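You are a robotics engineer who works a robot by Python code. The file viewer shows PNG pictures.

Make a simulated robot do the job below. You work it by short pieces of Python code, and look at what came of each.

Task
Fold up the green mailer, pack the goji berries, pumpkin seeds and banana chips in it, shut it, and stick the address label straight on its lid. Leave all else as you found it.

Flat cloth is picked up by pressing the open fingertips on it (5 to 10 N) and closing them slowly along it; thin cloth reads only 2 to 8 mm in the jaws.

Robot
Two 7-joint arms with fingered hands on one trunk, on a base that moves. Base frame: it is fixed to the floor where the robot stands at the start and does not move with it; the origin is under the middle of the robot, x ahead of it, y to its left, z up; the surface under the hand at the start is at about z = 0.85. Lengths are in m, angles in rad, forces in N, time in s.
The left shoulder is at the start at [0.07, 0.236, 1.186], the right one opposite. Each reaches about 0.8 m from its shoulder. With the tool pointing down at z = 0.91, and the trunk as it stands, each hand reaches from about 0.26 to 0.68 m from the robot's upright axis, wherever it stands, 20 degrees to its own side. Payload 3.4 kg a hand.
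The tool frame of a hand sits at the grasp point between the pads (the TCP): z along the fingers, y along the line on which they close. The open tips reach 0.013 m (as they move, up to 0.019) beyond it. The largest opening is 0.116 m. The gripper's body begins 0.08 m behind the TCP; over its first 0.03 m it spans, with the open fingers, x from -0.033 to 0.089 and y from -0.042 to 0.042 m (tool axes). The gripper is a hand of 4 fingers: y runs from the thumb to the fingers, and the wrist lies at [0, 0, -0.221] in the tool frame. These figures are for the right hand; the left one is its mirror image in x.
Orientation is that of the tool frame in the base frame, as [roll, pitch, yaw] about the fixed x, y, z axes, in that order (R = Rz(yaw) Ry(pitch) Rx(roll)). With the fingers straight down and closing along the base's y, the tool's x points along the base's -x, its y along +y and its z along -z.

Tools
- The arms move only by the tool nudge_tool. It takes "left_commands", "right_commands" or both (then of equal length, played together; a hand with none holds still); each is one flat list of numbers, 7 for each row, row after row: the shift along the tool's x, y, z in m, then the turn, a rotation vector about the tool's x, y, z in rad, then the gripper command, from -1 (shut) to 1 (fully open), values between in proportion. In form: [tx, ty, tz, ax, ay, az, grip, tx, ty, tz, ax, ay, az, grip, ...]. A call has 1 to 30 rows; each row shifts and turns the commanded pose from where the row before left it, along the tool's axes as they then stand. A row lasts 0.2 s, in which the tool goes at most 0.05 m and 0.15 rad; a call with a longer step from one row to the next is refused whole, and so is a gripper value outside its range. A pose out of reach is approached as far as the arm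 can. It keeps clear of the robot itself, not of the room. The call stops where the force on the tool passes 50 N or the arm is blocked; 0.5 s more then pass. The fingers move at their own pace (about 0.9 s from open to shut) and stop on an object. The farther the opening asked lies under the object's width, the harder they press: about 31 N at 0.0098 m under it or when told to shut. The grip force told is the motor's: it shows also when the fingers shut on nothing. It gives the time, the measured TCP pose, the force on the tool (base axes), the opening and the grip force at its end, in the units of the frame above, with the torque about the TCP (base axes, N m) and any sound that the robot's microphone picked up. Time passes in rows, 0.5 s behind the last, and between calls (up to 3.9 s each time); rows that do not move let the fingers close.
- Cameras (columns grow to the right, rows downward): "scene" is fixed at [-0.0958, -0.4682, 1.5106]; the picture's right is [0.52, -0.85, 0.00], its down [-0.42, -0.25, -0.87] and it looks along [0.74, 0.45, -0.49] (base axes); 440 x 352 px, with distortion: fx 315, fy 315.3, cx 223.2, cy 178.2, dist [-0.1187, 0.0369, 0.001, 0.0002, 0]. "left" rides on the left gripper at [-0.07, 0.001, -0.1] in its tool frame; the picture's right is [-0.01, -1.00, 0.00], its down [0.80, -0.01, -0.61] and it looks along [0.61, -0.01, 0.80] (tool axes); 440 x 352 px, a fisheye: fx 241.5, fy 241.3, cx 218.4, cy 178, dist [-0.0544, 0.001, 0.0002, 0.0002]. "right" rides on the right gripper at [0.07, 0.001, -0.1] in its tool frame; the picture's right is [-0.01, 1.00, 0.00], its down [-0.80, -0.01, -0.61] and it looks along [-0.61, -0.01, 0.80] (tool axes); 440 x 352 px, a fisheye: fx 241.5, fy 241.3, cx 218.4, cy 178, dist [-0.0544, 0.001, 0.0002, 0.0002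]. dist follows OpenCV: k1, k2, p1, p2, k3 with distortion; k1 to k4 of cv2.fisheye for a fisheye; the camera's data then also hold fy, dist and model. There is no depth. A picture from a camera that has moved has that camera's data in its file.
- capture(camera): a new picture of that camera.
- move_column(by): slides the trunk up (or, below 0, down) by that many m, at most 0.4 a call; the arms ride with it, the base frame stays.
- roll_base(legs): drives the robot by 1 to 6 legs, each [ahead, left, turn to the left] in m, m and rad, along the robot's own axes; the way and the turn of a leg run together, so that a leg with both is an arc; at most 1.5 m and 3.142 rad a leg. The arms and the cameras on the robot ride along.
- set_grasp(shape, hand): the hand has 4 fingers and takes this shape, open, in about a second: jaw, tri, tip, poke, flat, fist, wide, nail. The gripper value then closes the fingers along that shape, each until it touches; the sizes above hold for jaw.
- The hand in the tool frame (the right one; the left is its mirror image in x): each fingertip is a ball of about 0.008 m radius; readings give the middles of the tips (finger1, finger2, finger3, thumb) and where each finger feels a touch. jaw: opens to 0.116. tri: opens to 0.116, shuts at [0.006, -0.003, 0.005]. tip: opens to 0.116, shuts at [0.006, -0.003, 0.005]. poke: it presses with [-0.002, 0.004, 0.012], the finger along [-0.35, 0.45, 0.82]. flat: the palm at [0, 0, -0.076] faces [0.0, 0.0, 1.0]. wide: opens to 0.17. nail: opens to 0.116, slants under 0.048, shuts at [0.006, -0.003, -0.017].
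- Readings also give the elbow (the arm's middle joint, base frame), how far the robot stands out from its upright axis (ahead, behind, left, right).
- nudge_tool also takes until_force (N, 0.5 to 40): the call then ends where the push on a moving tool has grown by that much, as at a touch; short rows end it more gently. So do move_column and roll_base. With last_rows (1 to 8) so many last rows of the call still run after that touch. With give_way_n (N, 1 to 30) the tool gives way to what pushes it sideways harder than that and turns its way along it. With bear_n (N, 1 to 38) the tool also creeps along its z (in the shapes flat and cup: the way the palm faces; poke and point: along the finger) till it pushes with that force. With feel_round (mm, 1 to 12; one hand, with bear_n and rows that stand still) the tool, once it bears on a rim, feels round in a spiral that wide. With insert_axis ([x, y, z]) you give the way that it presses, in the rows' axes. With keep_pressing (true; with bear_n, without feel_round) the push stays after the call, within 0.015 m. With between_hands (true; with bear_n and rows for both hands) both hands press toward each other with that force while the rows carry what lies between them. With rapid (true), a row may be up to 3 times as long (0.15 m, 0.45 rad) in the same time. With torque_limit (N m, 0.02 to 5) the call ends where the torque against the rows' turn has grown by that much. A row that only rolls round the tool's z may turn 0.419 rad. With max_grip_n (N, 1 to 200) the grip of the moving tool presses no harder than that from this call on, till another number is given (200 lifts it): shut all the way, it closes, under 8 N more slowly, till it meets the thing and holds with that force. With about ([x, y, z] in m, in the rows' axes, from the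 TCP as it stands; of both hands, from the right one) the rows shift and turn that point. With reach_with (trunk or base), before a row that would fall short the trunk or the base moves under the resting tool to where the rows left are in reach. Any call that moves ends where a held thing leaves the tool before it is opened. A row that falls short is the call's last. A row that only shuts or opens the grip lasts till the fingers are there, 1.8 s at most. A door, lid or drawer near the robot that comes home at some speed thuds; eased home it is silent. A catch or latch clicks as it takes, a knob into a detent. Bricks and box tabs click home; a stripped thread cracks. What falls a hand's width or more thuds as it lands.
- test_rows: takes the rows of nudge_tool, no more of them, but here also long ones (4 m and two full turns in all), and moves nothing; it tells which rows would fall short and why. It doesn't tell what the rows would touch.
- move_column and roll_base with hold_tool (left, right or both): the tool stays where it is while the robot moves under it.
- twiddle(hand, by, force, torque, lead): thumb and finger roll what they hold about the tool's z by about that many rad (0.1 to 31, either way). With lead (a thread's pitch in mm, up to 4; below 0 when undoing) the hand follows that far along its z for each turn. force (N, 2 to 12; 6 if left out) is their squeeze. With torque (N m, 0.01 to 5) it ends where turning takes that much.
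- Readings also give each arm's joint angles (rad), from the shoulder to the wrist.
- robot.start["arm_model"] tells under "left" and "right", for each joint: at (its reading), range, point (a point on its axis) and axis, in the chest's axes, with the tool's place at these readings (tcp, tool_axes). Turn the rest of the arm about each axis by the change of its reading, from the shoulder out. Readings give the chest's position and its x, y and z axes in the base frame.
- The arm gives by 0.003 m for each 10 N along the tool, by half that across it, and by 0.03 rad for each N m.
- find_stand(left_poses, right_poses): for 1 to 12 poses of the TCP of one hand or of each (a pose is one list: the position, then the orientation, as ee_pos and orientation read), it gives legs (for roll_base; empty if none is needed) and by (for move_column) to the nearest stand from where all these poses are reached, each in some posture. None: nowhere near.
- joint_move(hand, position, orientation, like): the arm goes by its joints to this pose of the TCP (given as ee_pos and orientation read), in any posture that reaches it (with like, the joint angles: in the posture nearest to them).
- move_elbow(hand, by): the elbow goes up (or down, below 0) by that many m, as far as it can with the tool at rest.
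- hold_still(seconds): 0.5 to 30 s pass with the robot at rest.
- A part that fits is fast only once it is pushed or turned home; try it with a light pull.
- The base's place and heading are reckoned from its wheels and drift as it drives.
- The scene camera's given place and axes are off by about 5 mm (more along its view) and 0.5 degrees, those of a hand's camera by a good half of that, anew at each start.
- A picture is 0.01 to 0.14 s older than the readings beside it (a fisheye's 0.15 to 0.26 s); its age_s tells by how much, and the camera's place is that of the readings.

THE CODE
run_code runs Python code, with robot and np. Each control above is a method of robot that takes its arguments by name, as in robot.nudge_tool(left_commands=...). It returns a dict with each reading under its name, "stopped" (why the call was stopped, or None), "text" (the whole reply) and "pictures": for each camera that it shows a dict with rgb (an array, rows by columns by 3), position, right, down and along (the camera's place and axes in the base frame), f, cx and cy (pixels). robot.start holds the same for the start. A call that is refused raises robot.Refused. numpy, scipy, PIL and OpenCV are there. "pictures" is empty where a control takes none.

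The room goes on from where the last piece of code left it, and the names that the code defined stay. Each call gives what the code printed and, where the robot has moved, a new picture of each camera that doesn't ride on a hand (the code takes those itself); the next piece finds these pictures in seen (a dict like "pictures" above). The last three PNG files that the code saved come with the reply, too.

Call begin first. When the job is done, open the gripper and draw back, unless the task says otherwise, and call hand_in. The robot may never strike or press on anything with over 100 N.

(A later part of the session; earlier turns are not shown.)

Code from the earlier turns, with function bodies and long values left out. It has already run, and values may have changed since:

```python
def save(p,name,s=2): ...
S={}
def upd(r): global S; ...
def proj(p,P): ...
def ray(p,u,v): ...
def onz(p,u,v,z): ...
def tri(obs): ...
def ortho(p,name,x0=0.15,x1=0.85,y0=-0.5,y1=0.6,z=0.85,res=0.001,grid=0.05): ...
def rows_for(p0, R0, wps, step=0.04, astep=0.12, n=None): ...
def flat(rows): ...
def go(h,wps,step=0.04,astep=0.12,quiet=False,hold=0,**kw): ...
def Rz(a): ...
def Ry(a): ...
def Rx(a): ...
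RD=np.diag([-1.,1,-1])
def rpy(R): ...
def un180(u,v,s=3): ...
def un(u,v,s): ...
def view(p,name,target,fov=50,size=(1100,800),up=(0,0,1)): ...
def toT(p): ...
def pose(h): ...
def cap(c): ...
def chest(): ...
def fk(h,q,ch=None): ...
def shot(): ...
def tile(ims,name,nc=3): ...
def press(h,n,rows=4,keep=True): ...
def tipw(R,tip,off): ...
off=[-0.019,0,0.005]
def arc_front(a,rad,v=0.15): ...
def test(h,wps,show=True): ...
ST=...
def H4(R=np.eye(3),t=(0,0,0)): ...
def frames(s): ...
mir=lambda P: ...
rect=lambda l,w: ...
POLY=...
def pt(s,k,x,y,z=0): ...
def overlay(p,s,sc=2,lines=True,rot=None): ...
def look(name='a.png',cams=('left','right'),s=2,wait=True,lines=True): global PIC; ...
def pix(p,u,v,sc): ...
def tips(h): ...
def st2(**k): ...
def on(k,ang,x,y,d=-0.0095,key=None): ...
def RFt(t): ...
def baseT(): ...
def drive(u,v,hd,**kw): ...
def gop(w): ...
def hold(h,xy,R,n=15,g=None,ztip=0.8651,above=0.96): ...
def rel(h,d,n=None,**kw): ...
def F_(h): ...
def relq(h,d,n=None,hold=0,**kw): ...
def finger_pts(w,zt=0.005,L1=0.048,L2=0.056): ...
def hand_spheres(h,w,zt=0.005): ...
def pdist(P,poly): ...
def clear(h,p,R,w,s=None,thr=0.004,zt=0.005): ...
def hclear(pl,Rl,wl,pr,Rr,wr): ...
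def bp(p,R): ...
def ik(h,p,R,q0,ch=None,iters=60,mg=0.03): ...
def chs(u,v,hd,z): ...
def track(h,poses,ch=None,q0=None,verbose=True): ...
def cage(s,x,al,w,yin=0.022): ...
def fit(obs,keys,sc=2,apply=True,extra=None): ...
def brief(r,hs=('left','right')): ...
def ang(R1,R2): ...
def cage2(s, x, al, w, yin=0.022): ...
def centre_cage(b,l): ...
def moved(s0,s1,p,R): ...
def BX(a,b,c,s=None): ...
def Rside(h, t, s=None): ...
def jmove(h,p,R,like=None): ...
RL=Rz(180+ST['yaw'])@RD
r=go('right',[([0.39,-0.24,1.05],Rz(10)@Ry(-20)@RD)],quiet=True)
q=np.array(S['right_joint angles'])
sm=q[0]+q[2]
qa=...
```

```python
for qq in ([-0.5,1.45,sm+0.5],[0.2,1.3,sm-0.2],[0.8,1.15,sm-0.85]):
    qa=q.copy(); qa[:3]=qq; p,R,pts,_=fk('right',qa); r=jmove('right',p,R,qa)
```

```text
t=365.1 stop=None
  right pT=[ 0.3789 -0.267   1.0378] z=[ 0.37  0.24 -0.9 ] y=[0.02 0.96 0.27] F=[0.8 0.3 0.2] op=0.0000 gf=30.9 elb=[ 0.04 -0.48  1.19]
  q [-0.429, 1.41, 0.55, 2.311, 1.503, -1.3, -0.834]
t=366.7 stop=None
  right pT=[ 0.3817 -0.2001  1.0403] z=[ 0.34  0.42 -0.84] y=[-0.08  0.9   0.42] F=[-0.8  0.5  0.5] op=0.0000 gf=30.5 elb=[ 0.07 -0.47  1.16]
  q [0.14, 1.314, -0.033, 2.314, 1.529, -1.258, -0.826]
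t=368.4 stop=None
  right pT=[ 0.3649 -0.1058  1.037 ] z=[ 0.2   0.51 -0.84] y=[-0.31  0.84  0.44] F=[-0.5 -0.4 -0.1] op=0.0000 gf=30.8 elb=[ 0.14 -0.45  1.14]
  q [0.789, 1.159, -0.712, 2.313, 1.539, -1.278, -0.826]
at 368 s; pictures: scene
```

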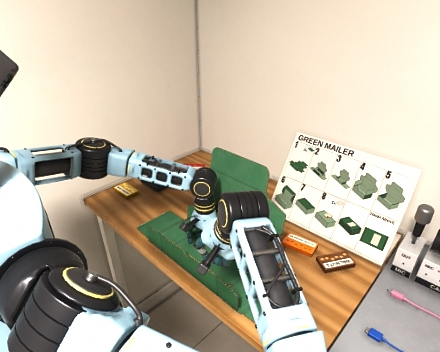

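```python
def RFt(t): return Rz(ST['yaw'])@Ry(-t)@RD
steps=[(70,33),(95,33),(112,32),(129,28)]
for a,t in steps:
    p=tipw(RFt(t),on('F',a,0.06,0.06),off); print(a,clear('right',p,RFt(t),0,st2(F=a)),{k:v for k,v in clear('left',*pose('left'),0.09,st2(F=a)).items() if 'tip' not in k},hclear(*pose('left'),0.09,p,RFt(t),0))
p=tipw(RFt(33),on('F',70,0.06,0.06),off)
r=go('right',[(p+[-0.01,-0.02,0.06],RFt(33)),(p,RFt(33))],step=0.025)
for a,t in steps[1:]:
    r=go('right',[(tipw(RFt(t),on('F',a,0.06,0.06),off),RFt(t))],step=0.008,astep=0.05,until_force=10,hold=2)
    if r['stopped']: break
overlay(cap('right'),st2(F=129)).save('c.png')
for a,t in ((105,30),(85,30),(65,30)):
    r=go('right',[(tipw(RFt(t),on('F',a,0.06,0.06),off),RFt(t))],step=0.008,astep=0.05,quiet=True)
r=go('right',[([0.34,-0.08,0.96],RFt(25)),([0.39,-0.18,1.0],Rz(45)@Ry(-15)@RD,1)],step=0.03)
ST['F']=92
look(cams=('left','right'))
```

```text
70 {'tipo+:F': 0, 'fino+:F': 2, 'tipo-:F': 0, 'fino-:F': 2} {} 0.075
95 {'tipo+:F': 0, 'tipo-:F': 0} {} 0.053
112 {'tipo+:F': 0, 'tipo-:F': 0} {} 0.041
129 {'tipo+:F': 0, 'tipo-:F': 0} {} 0.034
t=370.8 stop=None
  right pT=[ 0.3494 -0.0279  0.899 ] z=[ 0.54 -0.01 -0.84] y=[ 0.02  1.   -0.  ] F=[ 0.3 -0.1  0.7] op=0.0000 gf=31.3 elb=[ 0.22 -0.33  1.05]
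t=372.9 stop=None
  right pT=[ 0.3745 -0.0281  0.9052] z=[ 0.54 -0.01 -0.84] y=[ 0.02  1.   -0.  ] F=[-0.8  0.4  0.4] op=0.0000 gf=30.5 elb=[ 0.22 -0.33  1.05]
t=374.5 stop=None
  right pT=[ 0.3917 -0.0314  0.9051] z=[ 0.53 -0.01 -0.85] y=[0.01 1.   0.  ] F=[-2.6  0.5  0.6] op=0.0000 gf=30.7 elb=[ 0.23 -0.33  1.06]
t=376.3 stop=None
  right pT=[ 0.4096 -0.0301  0.9008] z=[ 0.47 -0.01 -0.88] y=[0.02 1.   0.  ] F=[-3.2 -0.2  0.3] op=0.0000 gf=31.3 elb=[ 0.23 -0.32  1.06]
t=383.7 stop=None
  right pT=[ 0.392  -0.1793  1.0032] z=[ 0.18  0.18 -0.97] y=[-0.71  0.71 -0.  ] F=[ 0.1 -0.1  0. ] op=0.1155 gf=0.0 elb=[ 0.16 -0.45  1.15]
at 384 s; pictures: scene, c.png, a.png, b.png
```

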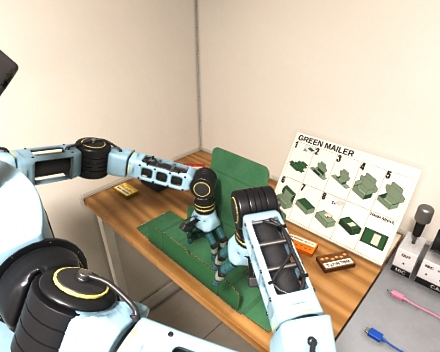

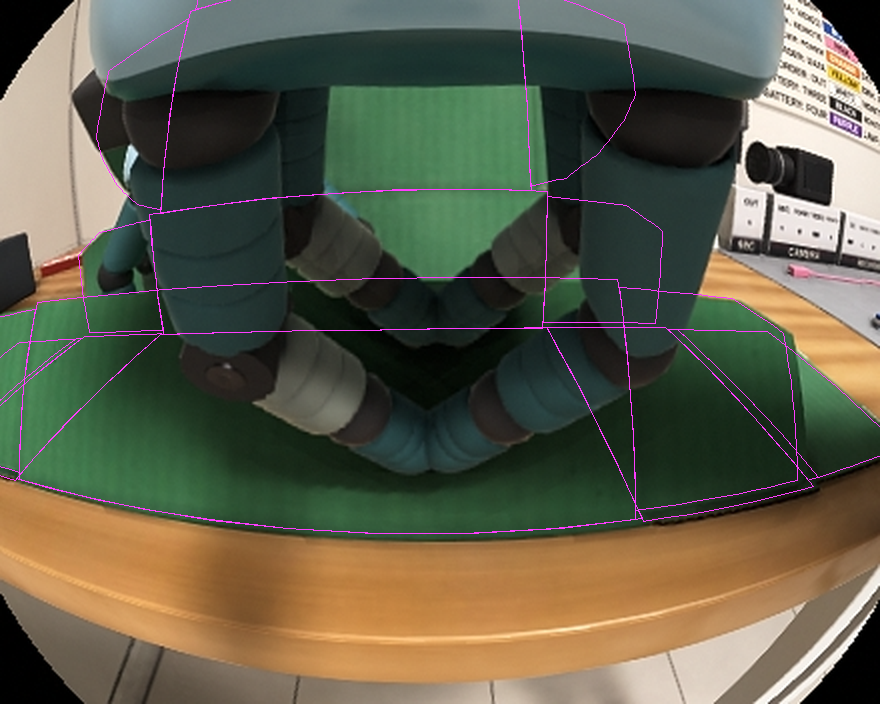

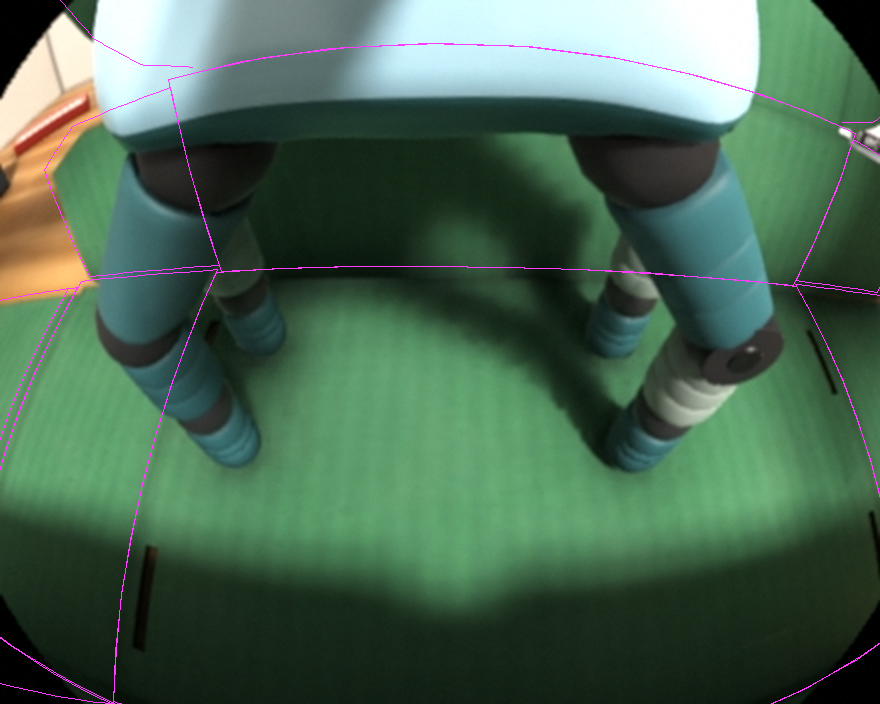

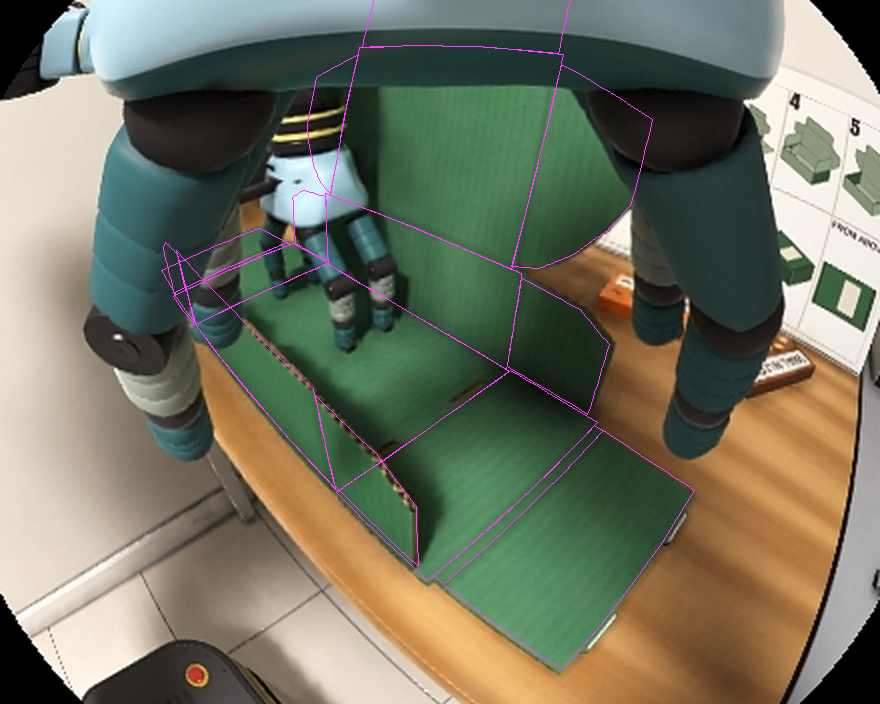

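```python
R_,L_=PIC['right'],PIC['left']
fit([(R_,'iR',.0755,-.071,561,672),(R_,'iR',.0755,.071,694,492),(R_,'eFR',.0715,-.059,414,509),(R_,'eBR',.0715,.059,612,346),(R_,'dR',.068,.119,652,120),
     (L_,'base',-.056,.114,139,650),(L_,'base',-.024,.114,151,547),(L_,'base',.024,-.114,835,393),(L_,'base',.056,-.114,809,331),(L_,'eBL',.0715,-.059,53,176)],['u','v','yaw','F','B','L'],2)
def ear_pose(h,k,a,w=0.054,t=72,r=0.05):
    R=Rside(h,t); sy=1 if k[1]=='B' else -1; sx=1 if h=='right' else -1
    ysg=np.sign(POLY[k][2][1]); s=st2(**{k:a})
    tip=pt(s,k,r,ysg*0.054,-0.0095); p=tip-R@np.array([sx*0.019,sy*(w/2+0.008),0.005])
    n=frames(s)[k][:3,2]
    for i in range(3):
        c=[v for kk,v in clear(h,p,R,w,s,thr=0.02).items() if kk.endswith(':'+k)]
        p=p+n*min(c)/1000*(min(c)<0)
    return p,R
for k in('eBR','eFR'):
    for a in(-10,20,50,80,100):
        p,R=ear_pose('right',k,a); print(k,a,p,clear('right',p,R,0.054,st2(**{k:a})))
R=Rside('right',72); print(ang(R,pose('right')[1]))
track('right',[(BX(0,-0.27,0.13),R),(BX(0.05,-0.24,0.04),R),ear_pose('right','eBR',-10),ear_pose('right','eBR',100),ear_pose('right','eFR',-10),(BX(0,-0.09,0.04),R)])
```

```text
{'u': 0.4726, 'v': 0.0282, 'yaw': -1.0193, 'F': 92.8682, 'B': 81.5094, 'L': -6.7798} [ 0.4 -1.   0.1 -0.6 -0.3 -0.4  0.7  0.6 -0.4  0.6  0.9 -1.5  0.2  0.5 -2.1  0.8 -0.6  2.5  3.3  4.1]
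eBR -10 [ 0.5371 -0.1492  0.8857] {'tipc+:eBR': 0, 'finc+:eBR': 2, 'tipo+:eBR': 3}
eBR 20 [ 0.5111 -0.1514  0.8896] {'tipc+:eBR': 0}
eBR 50 [ 0.4876 -0.1401  0.8931] {'tipc+:eBR': 0}
eBR 80 [ 0.4727 -0.1185  0.8954] {'tipc+:eBR': 0}
eBR 100 [ 0.4698 -0.1011  0.8959] {'tipc+:eBR': 0}
eFR -10 [ 0.4085 -0.1462  0.89  ] {'tipo-:eFR': 0}
eFR 20 [ 0.4385 -0.1501  0.8885] {'tipc-:eFR': 0, 'tipo-:eFR': 2}
eFR 50 [ 0.4627 -0.1397  0.8873] {'tipc-:eFR': 0}
eFR 80 [ 0.4785 -0.1186  0.8865] {'tipc-:eFR': 0}
eFR 100 [ 0.4821 -0.1013  0.8864] {'tipc-:eFR': 0, 'fino+:eBR': 2}
148.28549881534062
   right 0 [ 0.74  0.96 -0.77  1.09  2.41 -1.53 -0.13] elb [ 0.17 -0.42  1.1 ] wr [ 0.46 -0.45  1.05]
   right 6 [ 1.05  0.41 -0.86  0.1   2.18 -1.73 -0.53] elb [ 0.25 -0.32  1.09] wr [ 0.51 -0.42  0.96]
   right 3 [ 1.03  0.33 -0.85  0.16  2.17 -1.61 -0.46] elb [ 0.27 -0.28  1.09] wr [ 0.53 -0.36  0.96]
   right 45 [ 1.02  0.22 -0.89  0.06  2.21 -1.73 -0.53] elb [ 0.27 -0.25  1.09] wr [ 0.52 -0.32  0.93]
   right 70 [ 0.94  0.32 -0.95  0.06  2.29 -1.89 -0.63] elb [ 0.26 -0.27  1.07] wr [ 0.49 -0.38  0.9 ]
   right 46 [ 1.02  0.15 -1.    0.06  2.32 -1.67 -0.52] elb [ 0.27 -0.23  1.09] wr [ 0.53 -0.28  0.92]
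at 384 s; pictures: none, as the robot has not moved
```

```python
r=drive(0.04,0.029,0,hold_tool='both')
R=Rside('right',72)
track('right',[(BX(0,-0.27,0.13),R),(BX(0.05,-0.24,0.04),R),ear_pose('right','eBR',-10),ear_pose('right','eBR',100),ear_pose('right','eFR',-10),(BX(0,-0.09,0.04),R)])
r=go('right',[(BX(-0.03,-0.27,0.16),Rx(40)@RD,gop(0.054)),(BX(0,-0.27,0.13),R)],step=0.03,astep=0.14)
print(S['right_joint angles'])
p,R=ear_pose('right','eBR',-14)
r=go('right',[(p+[0,-0.075,0.0],R)],step=0.02)
look(cams=('right',))
```

```text
t=387.1 stop=None
  left pT=[0.5025 0.0629 0.8658] z=[ 0.  0. -1.] y=[-0.02 -1.   -0.  ] F=[ 5.2 -1.8 16.7] op=0.0903 gf=0.1 elb=[0.37 0.32 1.16]
  right pT=[ 0.3916 -0.1799  0.9998] z=[ 0.18  0.18 -0.97] y=[-0.7   0.71  0.  ] F=[0.4 0.2 0.1] op=0.1155 gf=0.2 elb=[ 0.18 -0.47  1.18]
  | left_touch: [[-0.0193, 0.0568, 0.0122], [0.0182, 0.0581, 0.0117], -, [-0.0209, -0.0576, 0.0123]]
(np.float64(0.034979952383668036), np.float64(0.026859689708489128), np.float64(0.25436519981812467)) [0.513, 0.263, 0.363, 0.567]
   right 0 [ 0.59  1.29 -0.9   1.49  2.66 -1.33 -0.24] elb [ 0.18 -0.47  1.14] wr [ 0.46 -0.45  1.05]
   right 0 [ 0.68  0.91 -0.97  1.06  2.5  -1.39 -0.34] elb [ 0.24 -0.41  1.08] wr [ 0.51 -0.42  0.96]
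   right 0 [ 0.71  0.81 -1.    1.09  2.45 -1.27 -0.27] elb [ 0.25 -0.39  1.07] wr [ 0.53 -0.36  0.95]
   right 0 [ 0.54  0.99 -1.    1.56  2.46 -0.99 -0.2 ] elb [ 0.21 -0.43  1.08] wr [ 0.47 -0.31  0.96]
   right 0 [ 0.34  1.22 -0.94  1.72  2.6  -0.98 -0.38] elb [ 0.16 -0.46  1.11] wr [ 0.4  -0.36  0.96]
   right 0 [ 0.56  0.91 -1.03  1.58  2.39 -0.91 -0.15] elb [ 0.22 -0.41  1.06] wr [ 0.47 -0.27  0.96]
t=392.7 stop=None
  right pT=[ 0.4674 -0.2409  0.9829] z=[ 0.02  0.95 -0.31] y=[ 1.   -0.02  0.  ] F=[-0.4  0.3 -0.3] op=0.0532 gf=0.0 elb=[ 0.18 -0.47  1.15]
[0.611, 1.307, -0.932, 1.503, 2.681, -1.321, -0.253]
t=394.7 stop=None
  right pT=[ 0.5402 -0.2218  0.8861] z=[ 0.01  0.95 -0.31] y=[ 1.   -0.01  0.  ] F=[-0.3 -0.6  0.7] op=0.0532 gf=0.0 elb=[ 0.26 -0.39  1.08]
at 395 s; pictures: scene, a.png
```

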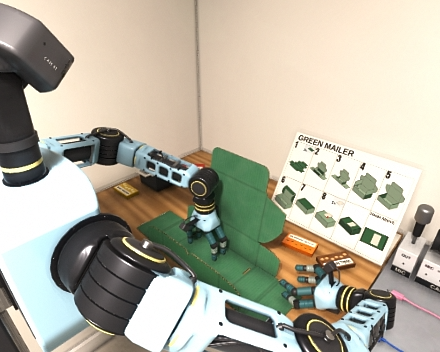

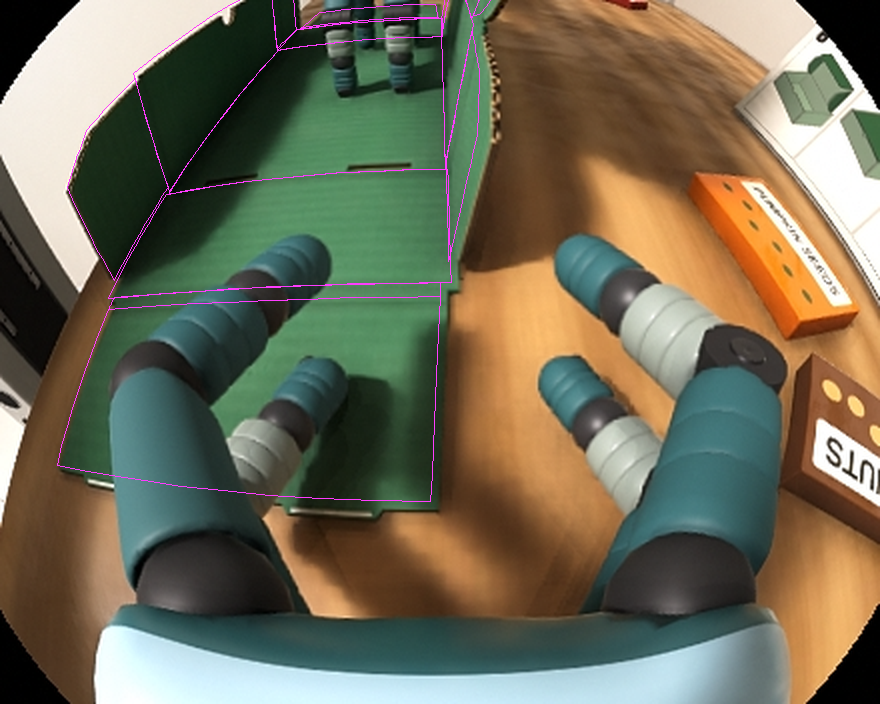

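```python
ST['u']+=0.0015; ST['v']-=0.0015
def sweep(h,poses,uf=6,step=0.008,**kw):
    for w in poses:
        r=go(h,[w],step=step,astep=0.06,until_force=uf,quiet=True,**kw)
        print('  ',h,np.round(pose(h)[0],4),np.round(F_(h),1),'op',S[h+'_opening'],r.get(h+'_touch'),(r['stopped'] or '')[:60],[l for l in r['text'].split('\n') if 'reach' in l or 'sound' in l or 'click' in l or 'heard' in l])
        if r['stopped']: return False
    return True
p,R=ear_pose('right','eBR',-20)
ok=sweep('right',[(p+[0,-0.05,0],R),(p,R)]+[ear_pose('right','eBR',a) for a in (10,35,60,80,100)])
look(cams=('right',))
```

```text
right [ 0.5492 -0.1973  0.8797] [-0.   0.1  0.3] op 0.0532 None  []
   right [ 0.5468 -0.1453  0.8842] [ 0.6  0.4 -0.6] op 0.0532 None  []
   right [ 0.5212 -0.1543  0.8909] [ 0.1  0.1 -0.3] op 0.0536 [[0.0203, 0.028, 0.0055], None, None, None]  []
   right [ 0.4998 -0.1483  0.8896] [ 1.   0.1 -0.4] op 0.0538 [[0.0187, 0.0304, 0.0069], None, None, None]  []
   right [ 0.4838 -0.1367  0.8953] [ 2.7 -1.9  0.2] op 0.0537 [[0.0197, 0.0322, 0.009], None, None, None]  []
   right [ 0.4742 -0.1188  0.8948] [ 1.3 -2.6 -0.5] op 0.0532 [[0.0231, 0.038, 0.0138], None, None, None]  []
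   right [ 0.4695 -0.1033  0.896 ] [-0.8 -0.9  0.9] op 0.0529 [[0.0231, 0.0362, 0.0131], None, None, None]  []
at 408 s; pictures: scene, a.png
```

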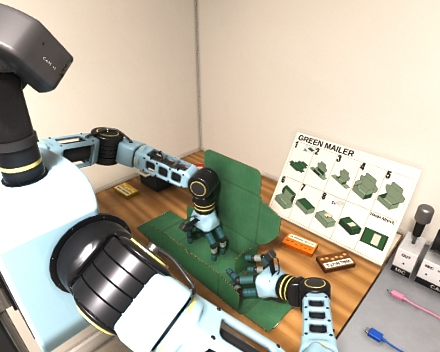

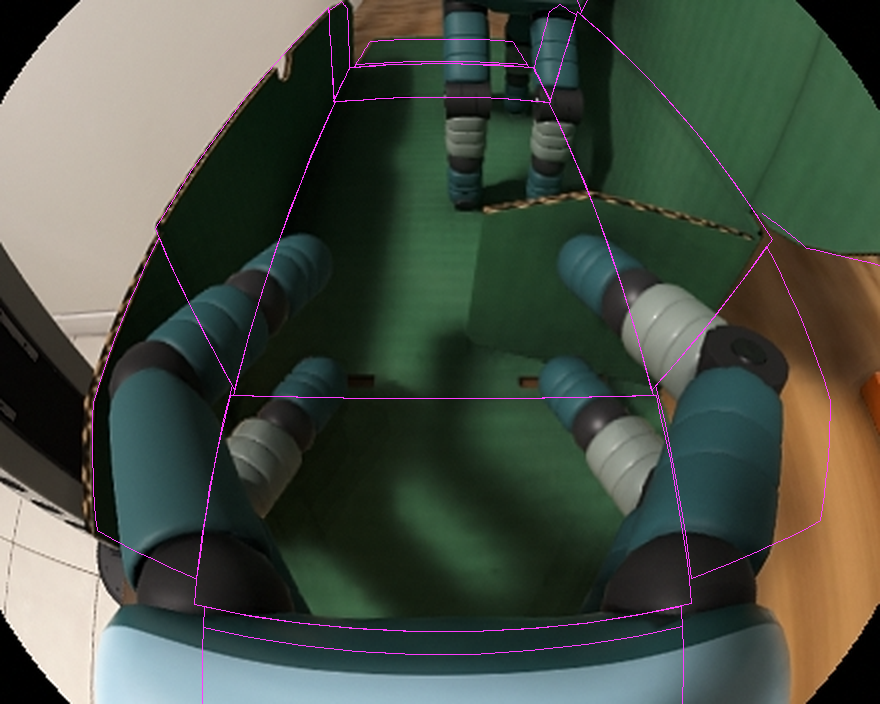

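```python
R=Rside('right',72)
pf,_=ear_pose('right','eFR',-18)
r=go('right',[(BX(0.0,-0.20,0.042),R),(BX(0.0,-0.235,0.042),R),(pf+[0,-0.058,0],R)],step=0.02,quiet=True)
overlay(cap('right'),st2(eBR=65)).save('b.png')
ok=sweep('right',[(pf,R)]+[ear_pose('right','eFR',a) for a in (10,35,60,80,98)])
ST.update(eFR=98,eBR=98)
look(cams=('right',))
```

```text
right [ 0.4039 -0.1453  0.8903] [ 0.5 -0.3  0.1] op 0.0537 None  []
   right [ 0.4303 -0.1507  0.8882] [ 0.3  0.8 -0.4] op 0.0541 [None, None, [-0.019, -0.0281, 0.0061], [0.0191, -0.0281, 0.006]]  []
   right [ 0.4474 -0.1485  0.8892] [-4.   0.4 -0.3] op 0.0323 [None, None, [-0.0175, -0.0115, 0.0053], [0.0195, -0.0144, 0.0052]] stopped in row 3 (right hand): the force on the tool changed []
at 417 s; pictures: scene, b.png, a.png
```

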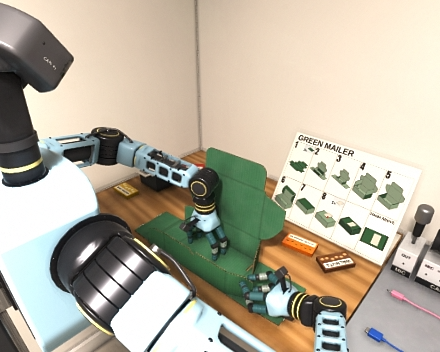

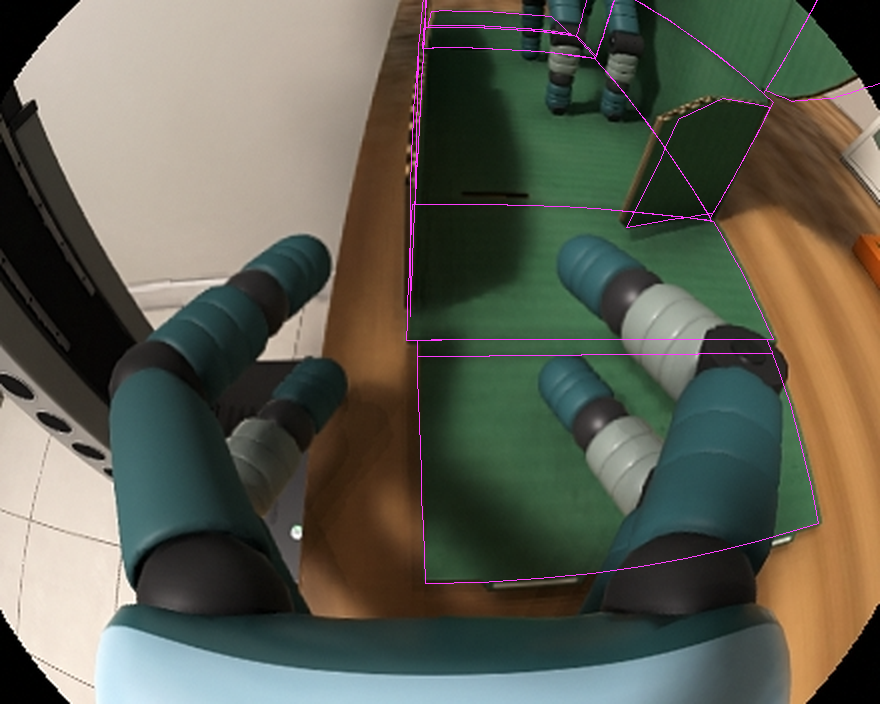

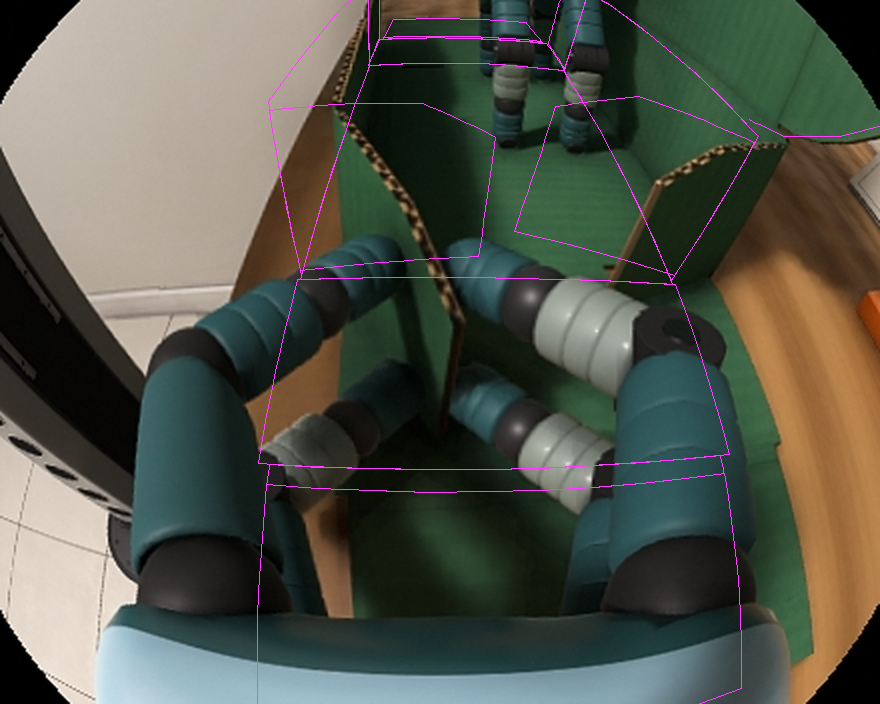

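```python
brief(S); print(S['right_fingertips'])
p,R=pose('right')
r=go('right',[(p,R,gop(0.06))],hold=4)
r=go('right',[(p+[0.0,-0.07,0.01],R)],step=0.015)
ST.update(eFR=0,eBR=68)
look(cams=('right','left'))
```

```text
t=417.3 stop=None
  left pT=[0.503  0.0633 0.866 ] z=[ 0.01  0.   -1.  ] y=[-0.02 -1.   -0.  ] F=[ 4.2 -0.  18. ] op=0.0904 gf=0.1 elb=[0.37 0.33 1.16]
  right pT=[ 0.4476 -0.1499  0.8895] z=[ 0.01  0.95 -0.31] y=[ 1.   -0.01  0.  ] F=[-0.5 -2.3 -0.3] op=0.0216 gf=1.5 elb=[ 0.18 -0.44  1.09]
  | left_touch: [[-0.0201, 0.0584, 0.0122], [0.0172, 0.0588, 0.0125], [0.016, -0.054, 0.0122], [-0.0195, -0.0587, 0.0126]]
  | right_touch: [-, -, -, [0.0192, -0.0118, 0.0067]]
[[0.0188, 0.0112, 0.0018], [-0.0191, 0.0096, 0.0025], [-0.0189, -0.015, 0.0029], [0.0194, -0.0181, 0.0034]]
t=419.3 stop=None
  right pT=[ 0.4475 -0.1492  0.8879] z=[ 0.01  0.95 -0.31] y=[ 1.   -0.01  0.  ] F=[-0.3 -0.1 -0.4] op=0.0600 gf=0.1 elb=[ 0.18 -0.44  1.09]
t=420.9 stop=None
  right pT=[ 0.4507 -0.2186  0.8984] z=[ 0.    0.95 -0.31] y=[ 1. -0.  0.] F=[ 0.4 -0.4 -0.3] op=0.0600 gf=0.1 elb=[ 0.18 -0.45  1.11]
at 421 s; pictures: scene, a.png, b.png
```

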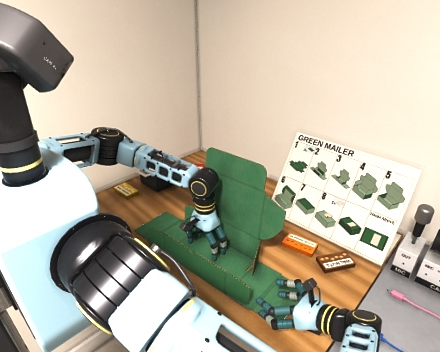

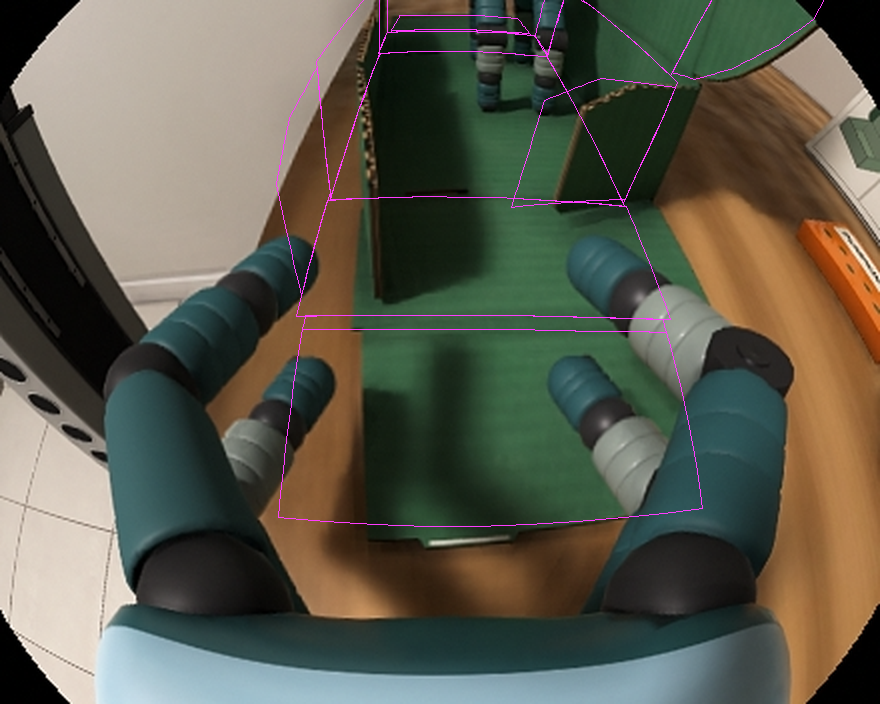

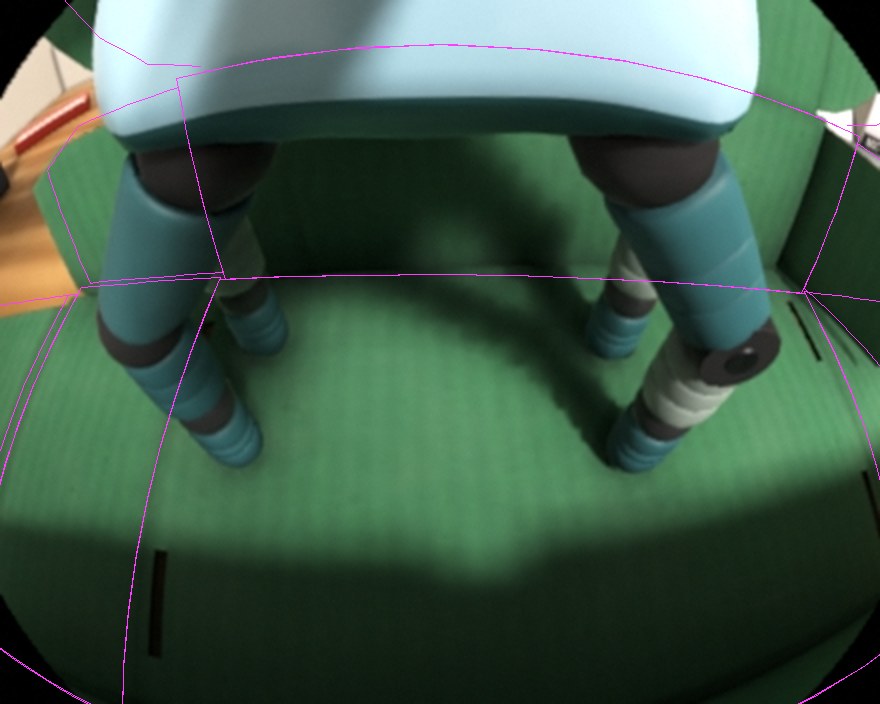

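```python
R_,L_=PIC['right'],PIC['left']
fit([(L_,'base',-.056,.114,155,657),(L_,'base',-.024,.114,160,551),(L_,'base',.024,-.114,820,360),(L_,'base',.056,-.114,790,302),(L_,'eBL',.0715,-.059,34,187),
     (R_,'iR',.0755,-.071,368,537),(R_,'sR',.0775,-.078,353,328),(R_,'base',-.056,-.114,408,193),(R_,'base',-.024,-.114,468,191),(R_,'eBR',.0715,.003,558,208),(R_,'eBR',.0715,.059,583,110),(R_,'eFR',.0715,-.003,380,298),(R_,'F',.0775,.118,360,62)],['u','v','yaw','F','B','eBR','eFR'],2)
def ear_low(h,k,a,w=0.054,t=72,r=0.055,z=0.014,roll=22):
    sy=1 if k[1]=='B' else -1; sx=1 if h=='right' else -1
    R=Rside(h,t)@Rz(roll*sy*sx)
    ysg=np.sign(POLY[k][2][1]); s=st2(**{k:a})
    tip=pt(s,k,r,ysg*z,-0.0095); tip[2]=0.853+z; p=tip-R@np.array([-sx*0.019,sy*(w/2+0.008),0.005])
    return p,R
for a in(-10,20,50,80,100):
    p,R=ear_low('right','eFR',a); print(a,p,clear('right',p,R,0.054,st2(eFR=a),thr=0.008))
```

```text
{'u': 0.4835, 'v': 0.0269, 'yaw': 3.1268, 'F': 93.8527, 'B': 83.7195, 'eBR': 67.6872, 'eFR': 7.8201} [ 0.8 -1.2  0.2  0.9 -1.9  1.1 -0.5  2.5  2.3  2.5  0.6 -0.1 -0.3 -1.6 -1.3  0.4  0.1  0.1 -2.7  2.   1.2 -1.   0.2  1.7 -0.2 -0.8]
-10 [ 0.4233 -0.1424  0.8978] {'tipo-:eFR': 0, 'fino-:eFR': 2}
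20 [ 0.4521 -0.1433  0.8978] {'tipo-:eFR': 0, 'tipo-:sR': 6, 'fino-:sR': 7}
50 [ 0.4775 -0.1296  0.8978] {'tipc+:eBR': 2, 'finc+:eBR': 8, 'tipc-:eFR': 2, 'tipo+:eBR': 1, 'tipo-:eFR': 0, 'tipo-:sR': 6, 'fino-:sR': 7}
80 [ 0.4926 -0.105   0.8978] {'finc+:eBR': -1, 'tipc-:eFR': -8, 'finc-:eFR': 8, 'tipo+:eBR': -4, 'fino+:eBR': -1, 'tipo-:eFR': 0, 'tipo-:sR': 6, 'fino-:sR': 7}
100 [ 0.4949 -0.0857  0.8978] {'finc+:eBR': 5, 'tipc-:eFR': -5, 'finc-:eFR': 0, 'fino+:eBR': -6, 'tipo-:base': 6, 'tipo-:eFR': 0, 'tipo-:sR': 6, 'fino-:sR': 7}
at 421 s; pictures: none, as the robot has not moved
```

```python
pf,Rf=ear_low('right','eFR',-8)
d=Rz(ST['yaw'])@np.array([0,-1.,0])
r=go('right',[(pf+0.065*d,Rf,gop(0.054))],step=0.015,quiet=True)
ok=sweep('right',[(pf,Rf)]+[ear_low('right','eFR',a) for a in (15,30,45,60)],uf=4)
ST.update(eFR=60)
look(cams=('right',))
```

```text
right [ 0.4247 -0.1446  0.8965] [-0.   0.6 -0.6] op 0.0544 None  []
   right [ 0.4473 -0.1423  0.899 ] [-0.2 -0.  -0.3] op 0.0545 [None, None, [-0.0219, -0.029, 0.0069], None]  []
   right [ 0.4603 -0.1397  0.8972] [-1.3 -0.4  0.9] op 0.0545 [None, None, [-0.02, -0.0298, 0.0077], None]  []
   right [ 0.4743 -0.1334  0.8973] [-1.5  0.4 -0.4] op 0.0541 [None, None, [-0.019, -0.0294, 0.0084], None]  []
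   right [ 0.4845 -0.1244  0.8984] [-2.3 -2.2  1.6] op 0.0543 [[0.0134, 0.0353, 0.0041], [-0.014, 0.038, 0.0127], [-0.0179, -0.0307, 0.0104], [0.0185, -0.0315, 0.01]]  []
at 432 s; pictures: scene, a.png
```

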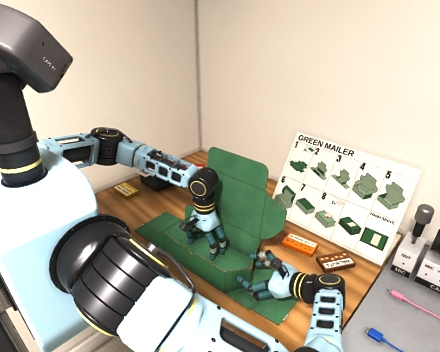

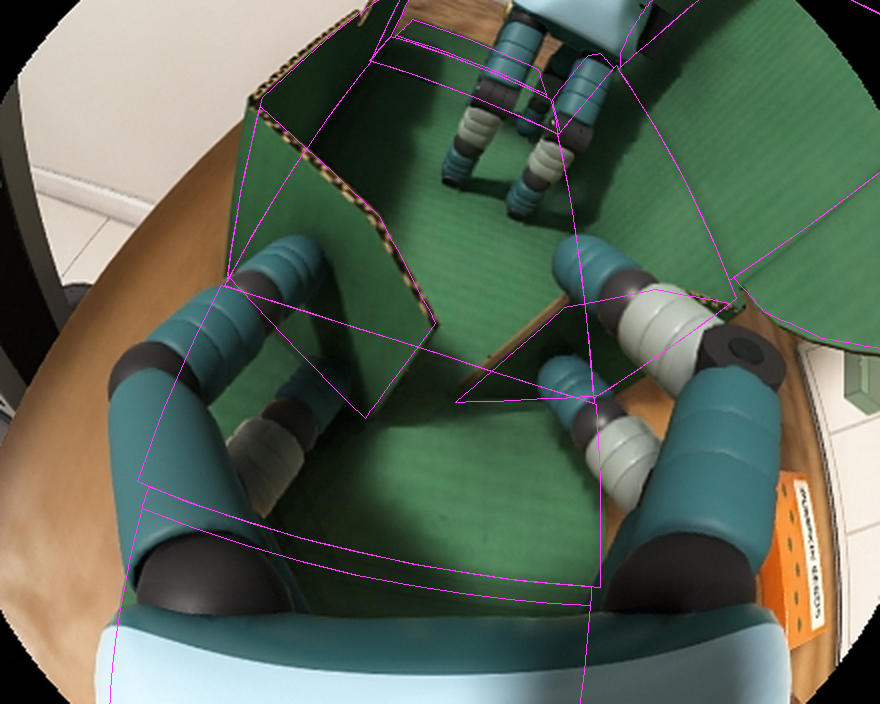

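```python
def ear_shut(h,k,a,yaw=0,t=80,r=0.052,zl=0.0135):
    R=Rz(yaw)@Rside(h,t); sx=1 if h=='right' else -1
    ysg=np.sign(POLY[k][2][1]); s=st2(**{k:a})
    tip=pt(s,k,r,ysg*0.045,-0.0095); p=tip-R@np.array([sx*0.019,0,0.005])
    low=p+R@np.array([-sx*0.019,0,0.005]); p[2]+=0.853+zl-low[2]
    n=frames(s)[k][:3,2].copy(); n[2]=0
    for i in range(3):
        c=[v for kk,v in clear(h,p,R,0,s,thr=0.02).items() if kk.endswith(':'+k)]
        p=p+n*min(c)/1000
    return p,R
p,R=pose('right')
r=go('right',[(p+0.085*d+[-0.01,0,0.005],R)],step=0.015,quiet=True)
ST.update(eFR=28)
WB=[ear_shut('right','eBR',a,y) for a,y in((55,10),(80,5),(100,0),(115,-5),(127,-8))]
for (p,R),a in zip(WB,(55,80,100,115,127)): print(a,p,clear('right',p,R,0,st2(eBR=a)))
r=go('right',[(BX(0.03,-0.23,0.04),WB[0][1],-1)],step=0.015,hold=3)
overlay(cap('right'),ST).save('b.png')
ok=sweep('right',WB,uf=5)
ST.update(eBR=127); look(cams=('right',))
```

```text
55 [ 0.5411 -0.1372  0.8861] {'tipc-:eBR': 0}
80 [ 0.5248 -0.1166  0.8861] {'tipc+:eBR': 2, 'tipc-:eBR': 0}
100 [ 0.5195 -0.0989  0.8861] {'tipc+:eBR': 0, 'tipc-:eBR': 2}
115 [ 0.5187 -0.0869  0.8861] {'tipc+:eBR': 0}
127 [ 0.5205 -0.0769  0.8861] {'tipc+:eBR': 0, 'tipo+:eBR': 4}
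t=435.6 stop=None
  right pT=[ 0.5233 -0.2039  0.8912] z=[-0.21  0.96 -0.19] y=[0.97 0.22 0.04] F=[-0.5  0.6 -0.3] op=0.0181 gf=0.1 elb=[ 0.33 -0.31  1.08]
  | right hand out of reach, approached as far as the arm can: row 4 (row 4: the arm is stretched; short by 0.005 m and 0.035 rad)
   right [ 0.538  -0.1364  0.8869] [-0.5 -0.5 -0.3] op 0.0 None  []
   right [ 0.5258 -0.1159  0.8854] [ 0.7 -0.1  0.3] op 0.0 None  []
   right [ 0.5186 -0.0993  0.8869] [ 0.8 -0.7  0.6] op 0.0 None  []
   right [ 0.5184 -0.0846  0.8846] [-0.4 -1.4  0.2] op 0.0 None  []
   right [ 0.5211 -0.0781  0.8882] [-0.9 -1.5 -0.1] op 0.0 None  []
at 445 s; pictures: scene, b.png, a.png
```

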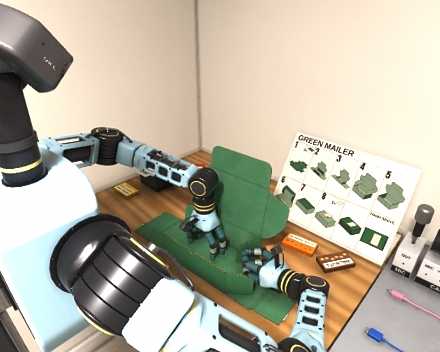

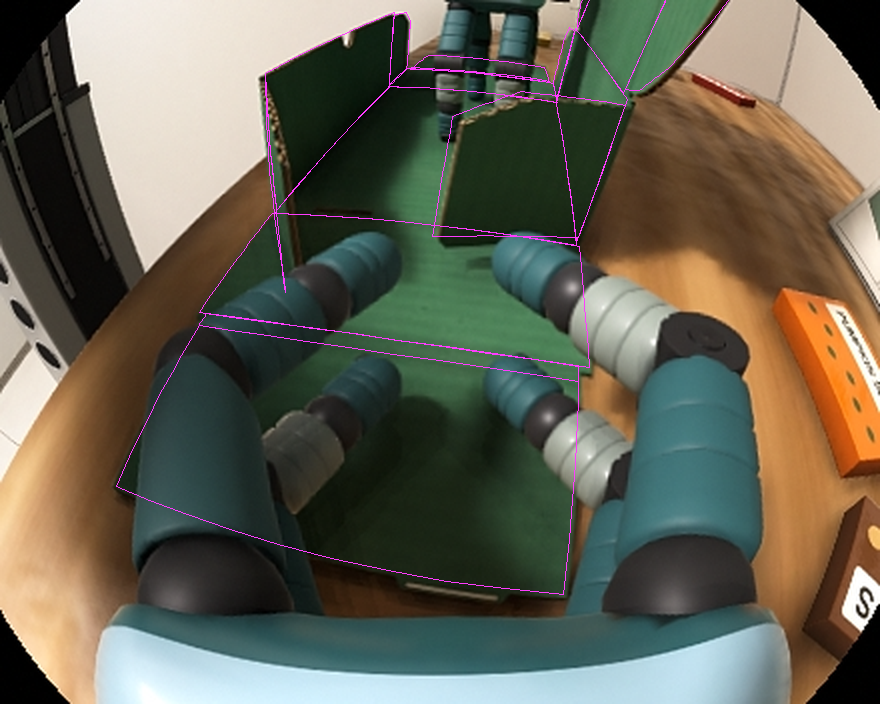

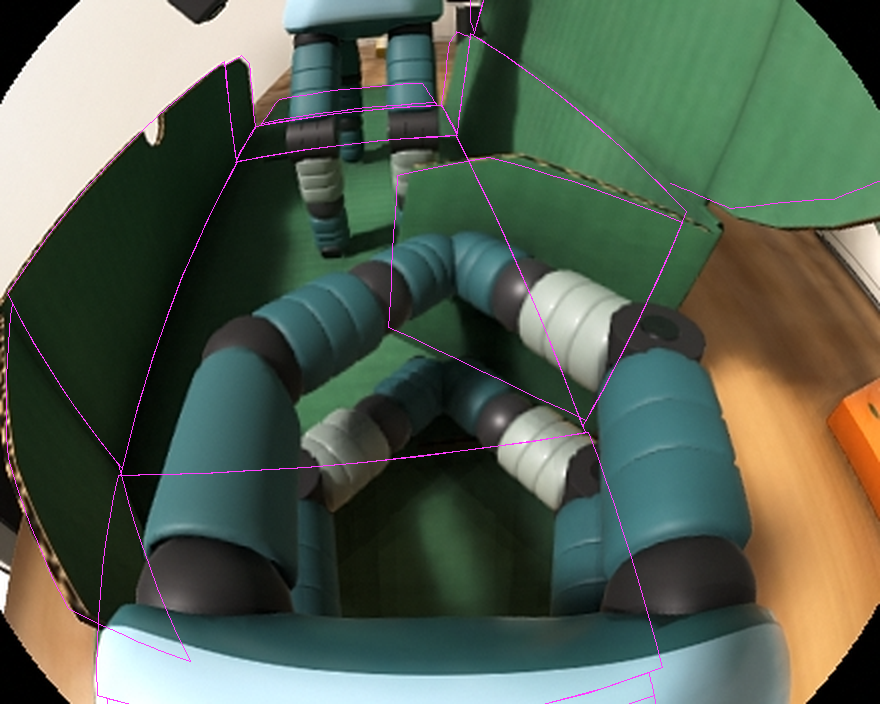

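```python
ST.update(eBR=92)
angs=(18,40,60,80,100,115,128); yws=(-30,-25,-15,-5,0,5,10)
WF=[ear_shut('right','eFR',a,y) for a,y in zip(angs,yws)]
for (p,R),a in zip(WF,angs): print(a,p,clear('right',p,R,0,st2(eFR=a)))
r=go('right',[WB[1],(BX(0.02,-0.225,0.04),WB[1][1])],step=0.015,quiet=True)
overlay(cap('right'),ST).save('b.png')
r=go('right',[(BX(-0.085,-0.225,0.038),WF[0][1])],step=0.015)
ok=sweep('right',WF,uf=5)
ST.update(eFR=128); look(cams=('right',))
```

```text
18 [ 0.4178 -0.156   0.8861] {'tipc+:eFR': 0, 'finc+:eFR': 3, 'tipo+:eFR': 3}
40 [ 0.4396 -0.1491  0.8861] {'tipc+:eFR': 0}
60 [ 0.4557 -0.1368  0.8861] {'tipc+:eFR': 0}
80 [ 0.4663 -0.1198  0.8861] {'tipc+:eFR': 0, 'tipc-:eFR': 2}
100 [ 0.4699 -0.1026  0.8861] {'tipc+:eFR': 3, 'tipc-:eFR': 0}
115 [ 0.4691 -0.0896  0.8861] {'finc+:eBR': 3, 'tipc-:eFR': 0, 'fino+:eBR': 3}
128 [ 0.4661 -0.0789  0.8861] {'finc+:eBR': -4, 'tipc-:eFR': 0, 'fino+:eBR': -4}
t=449.5 stop=None
  right pT=[ 0.4136 -0.2027  0.8847] z=[ 0.45  0.88 -0.18] y=[ 0.89 -0.45  0.  ] F=[0.5 1.  0. ] op=0.0000 gf=31.5 elb=[ 0.05 -0.43  1.07]
   right [ 0.4172 -0.1557  0.8877] [-0.1 -0.7 -0.1] op 0.0 None  []
   right [ 0.4395 -0.1483  0.8856] [-0.7 -0.  -0.7] op 0.0 None  []
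   right [ 0.4557 -0.1379  0.8858] [-0.8 -0.9  0.2] op 0.0 None  []
   right [ 0.4657 -0.1201  0.885 ] [ 0.5 -0.7 -0.5] op 0.0 None  []
   right [ 0.4702 -0.1024  0.8869] [-0.2 -0.4  0.7] op 0.0 None  []
   right [ 0.4699 -0.0899  0.8861] [ 0.8 -0.4 -0.3] op 0.0 None  []
   right [ 0.4663 -0.0798  0.8866] [ 0.8 -1.6  0. ] op 0.0 None  []
at 460 s; pictures: scene, b.png, a.png
```

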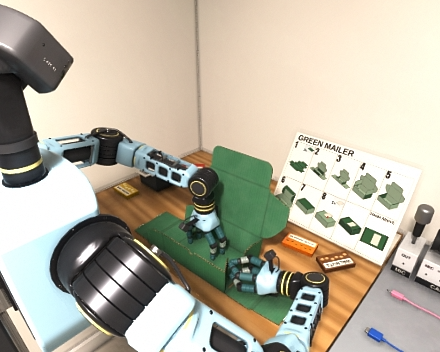

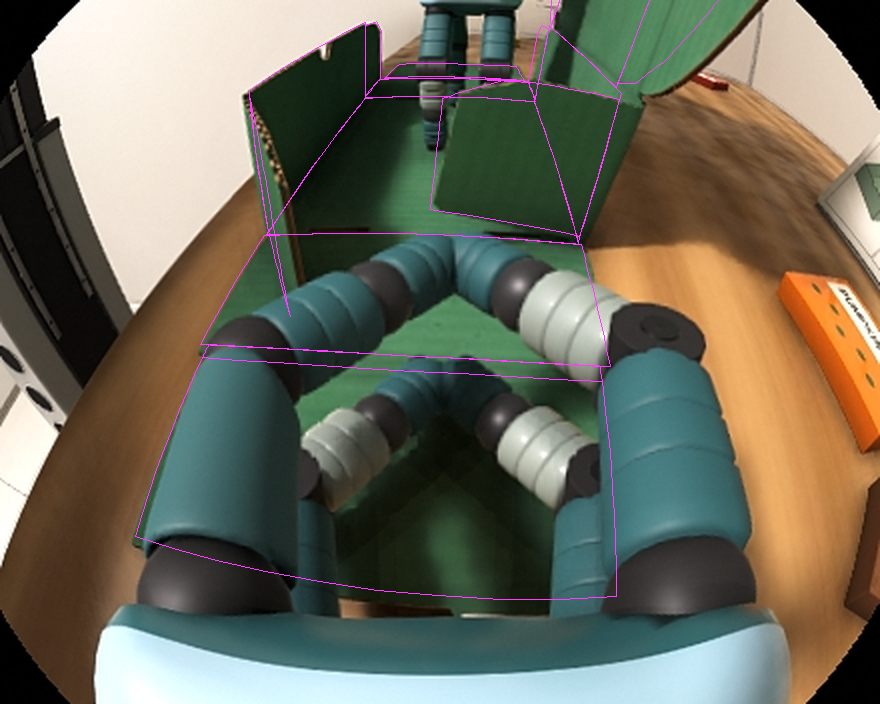

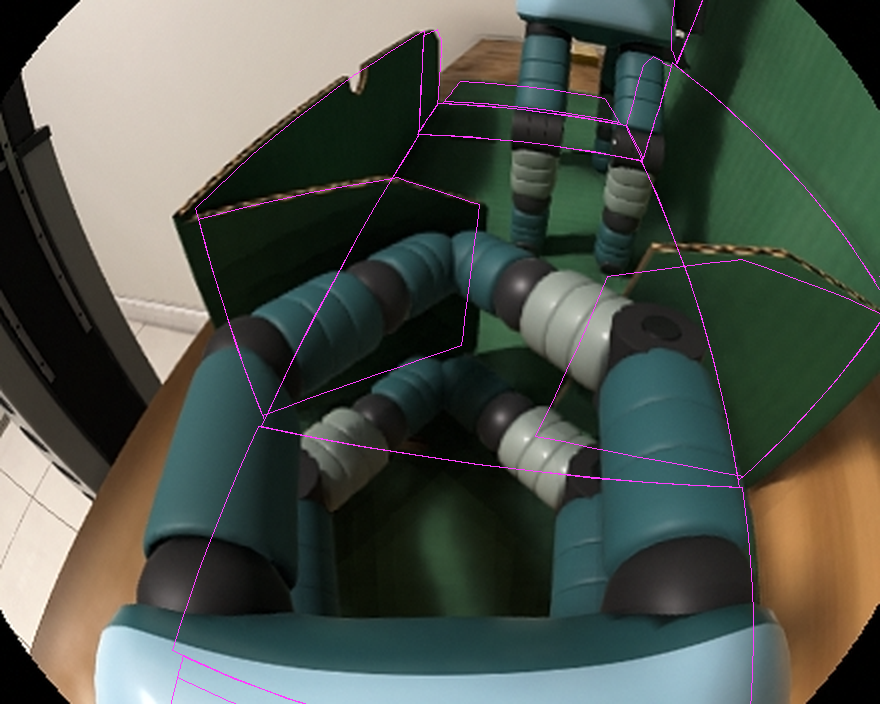

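```python
r=go('right',[WF[4],(BX(-0.01,-0.20,0.05),Rside('right',75)),(BX(0.0,-0.20,0.09),Rside('right',65),1)],step=0.015,quiet=True)
ST.update(eFR=92,eBR=92); look(cams=('right','left'),s=2.5)
```

```text
at 463 s; pictures: scene, a.png, b.png
```

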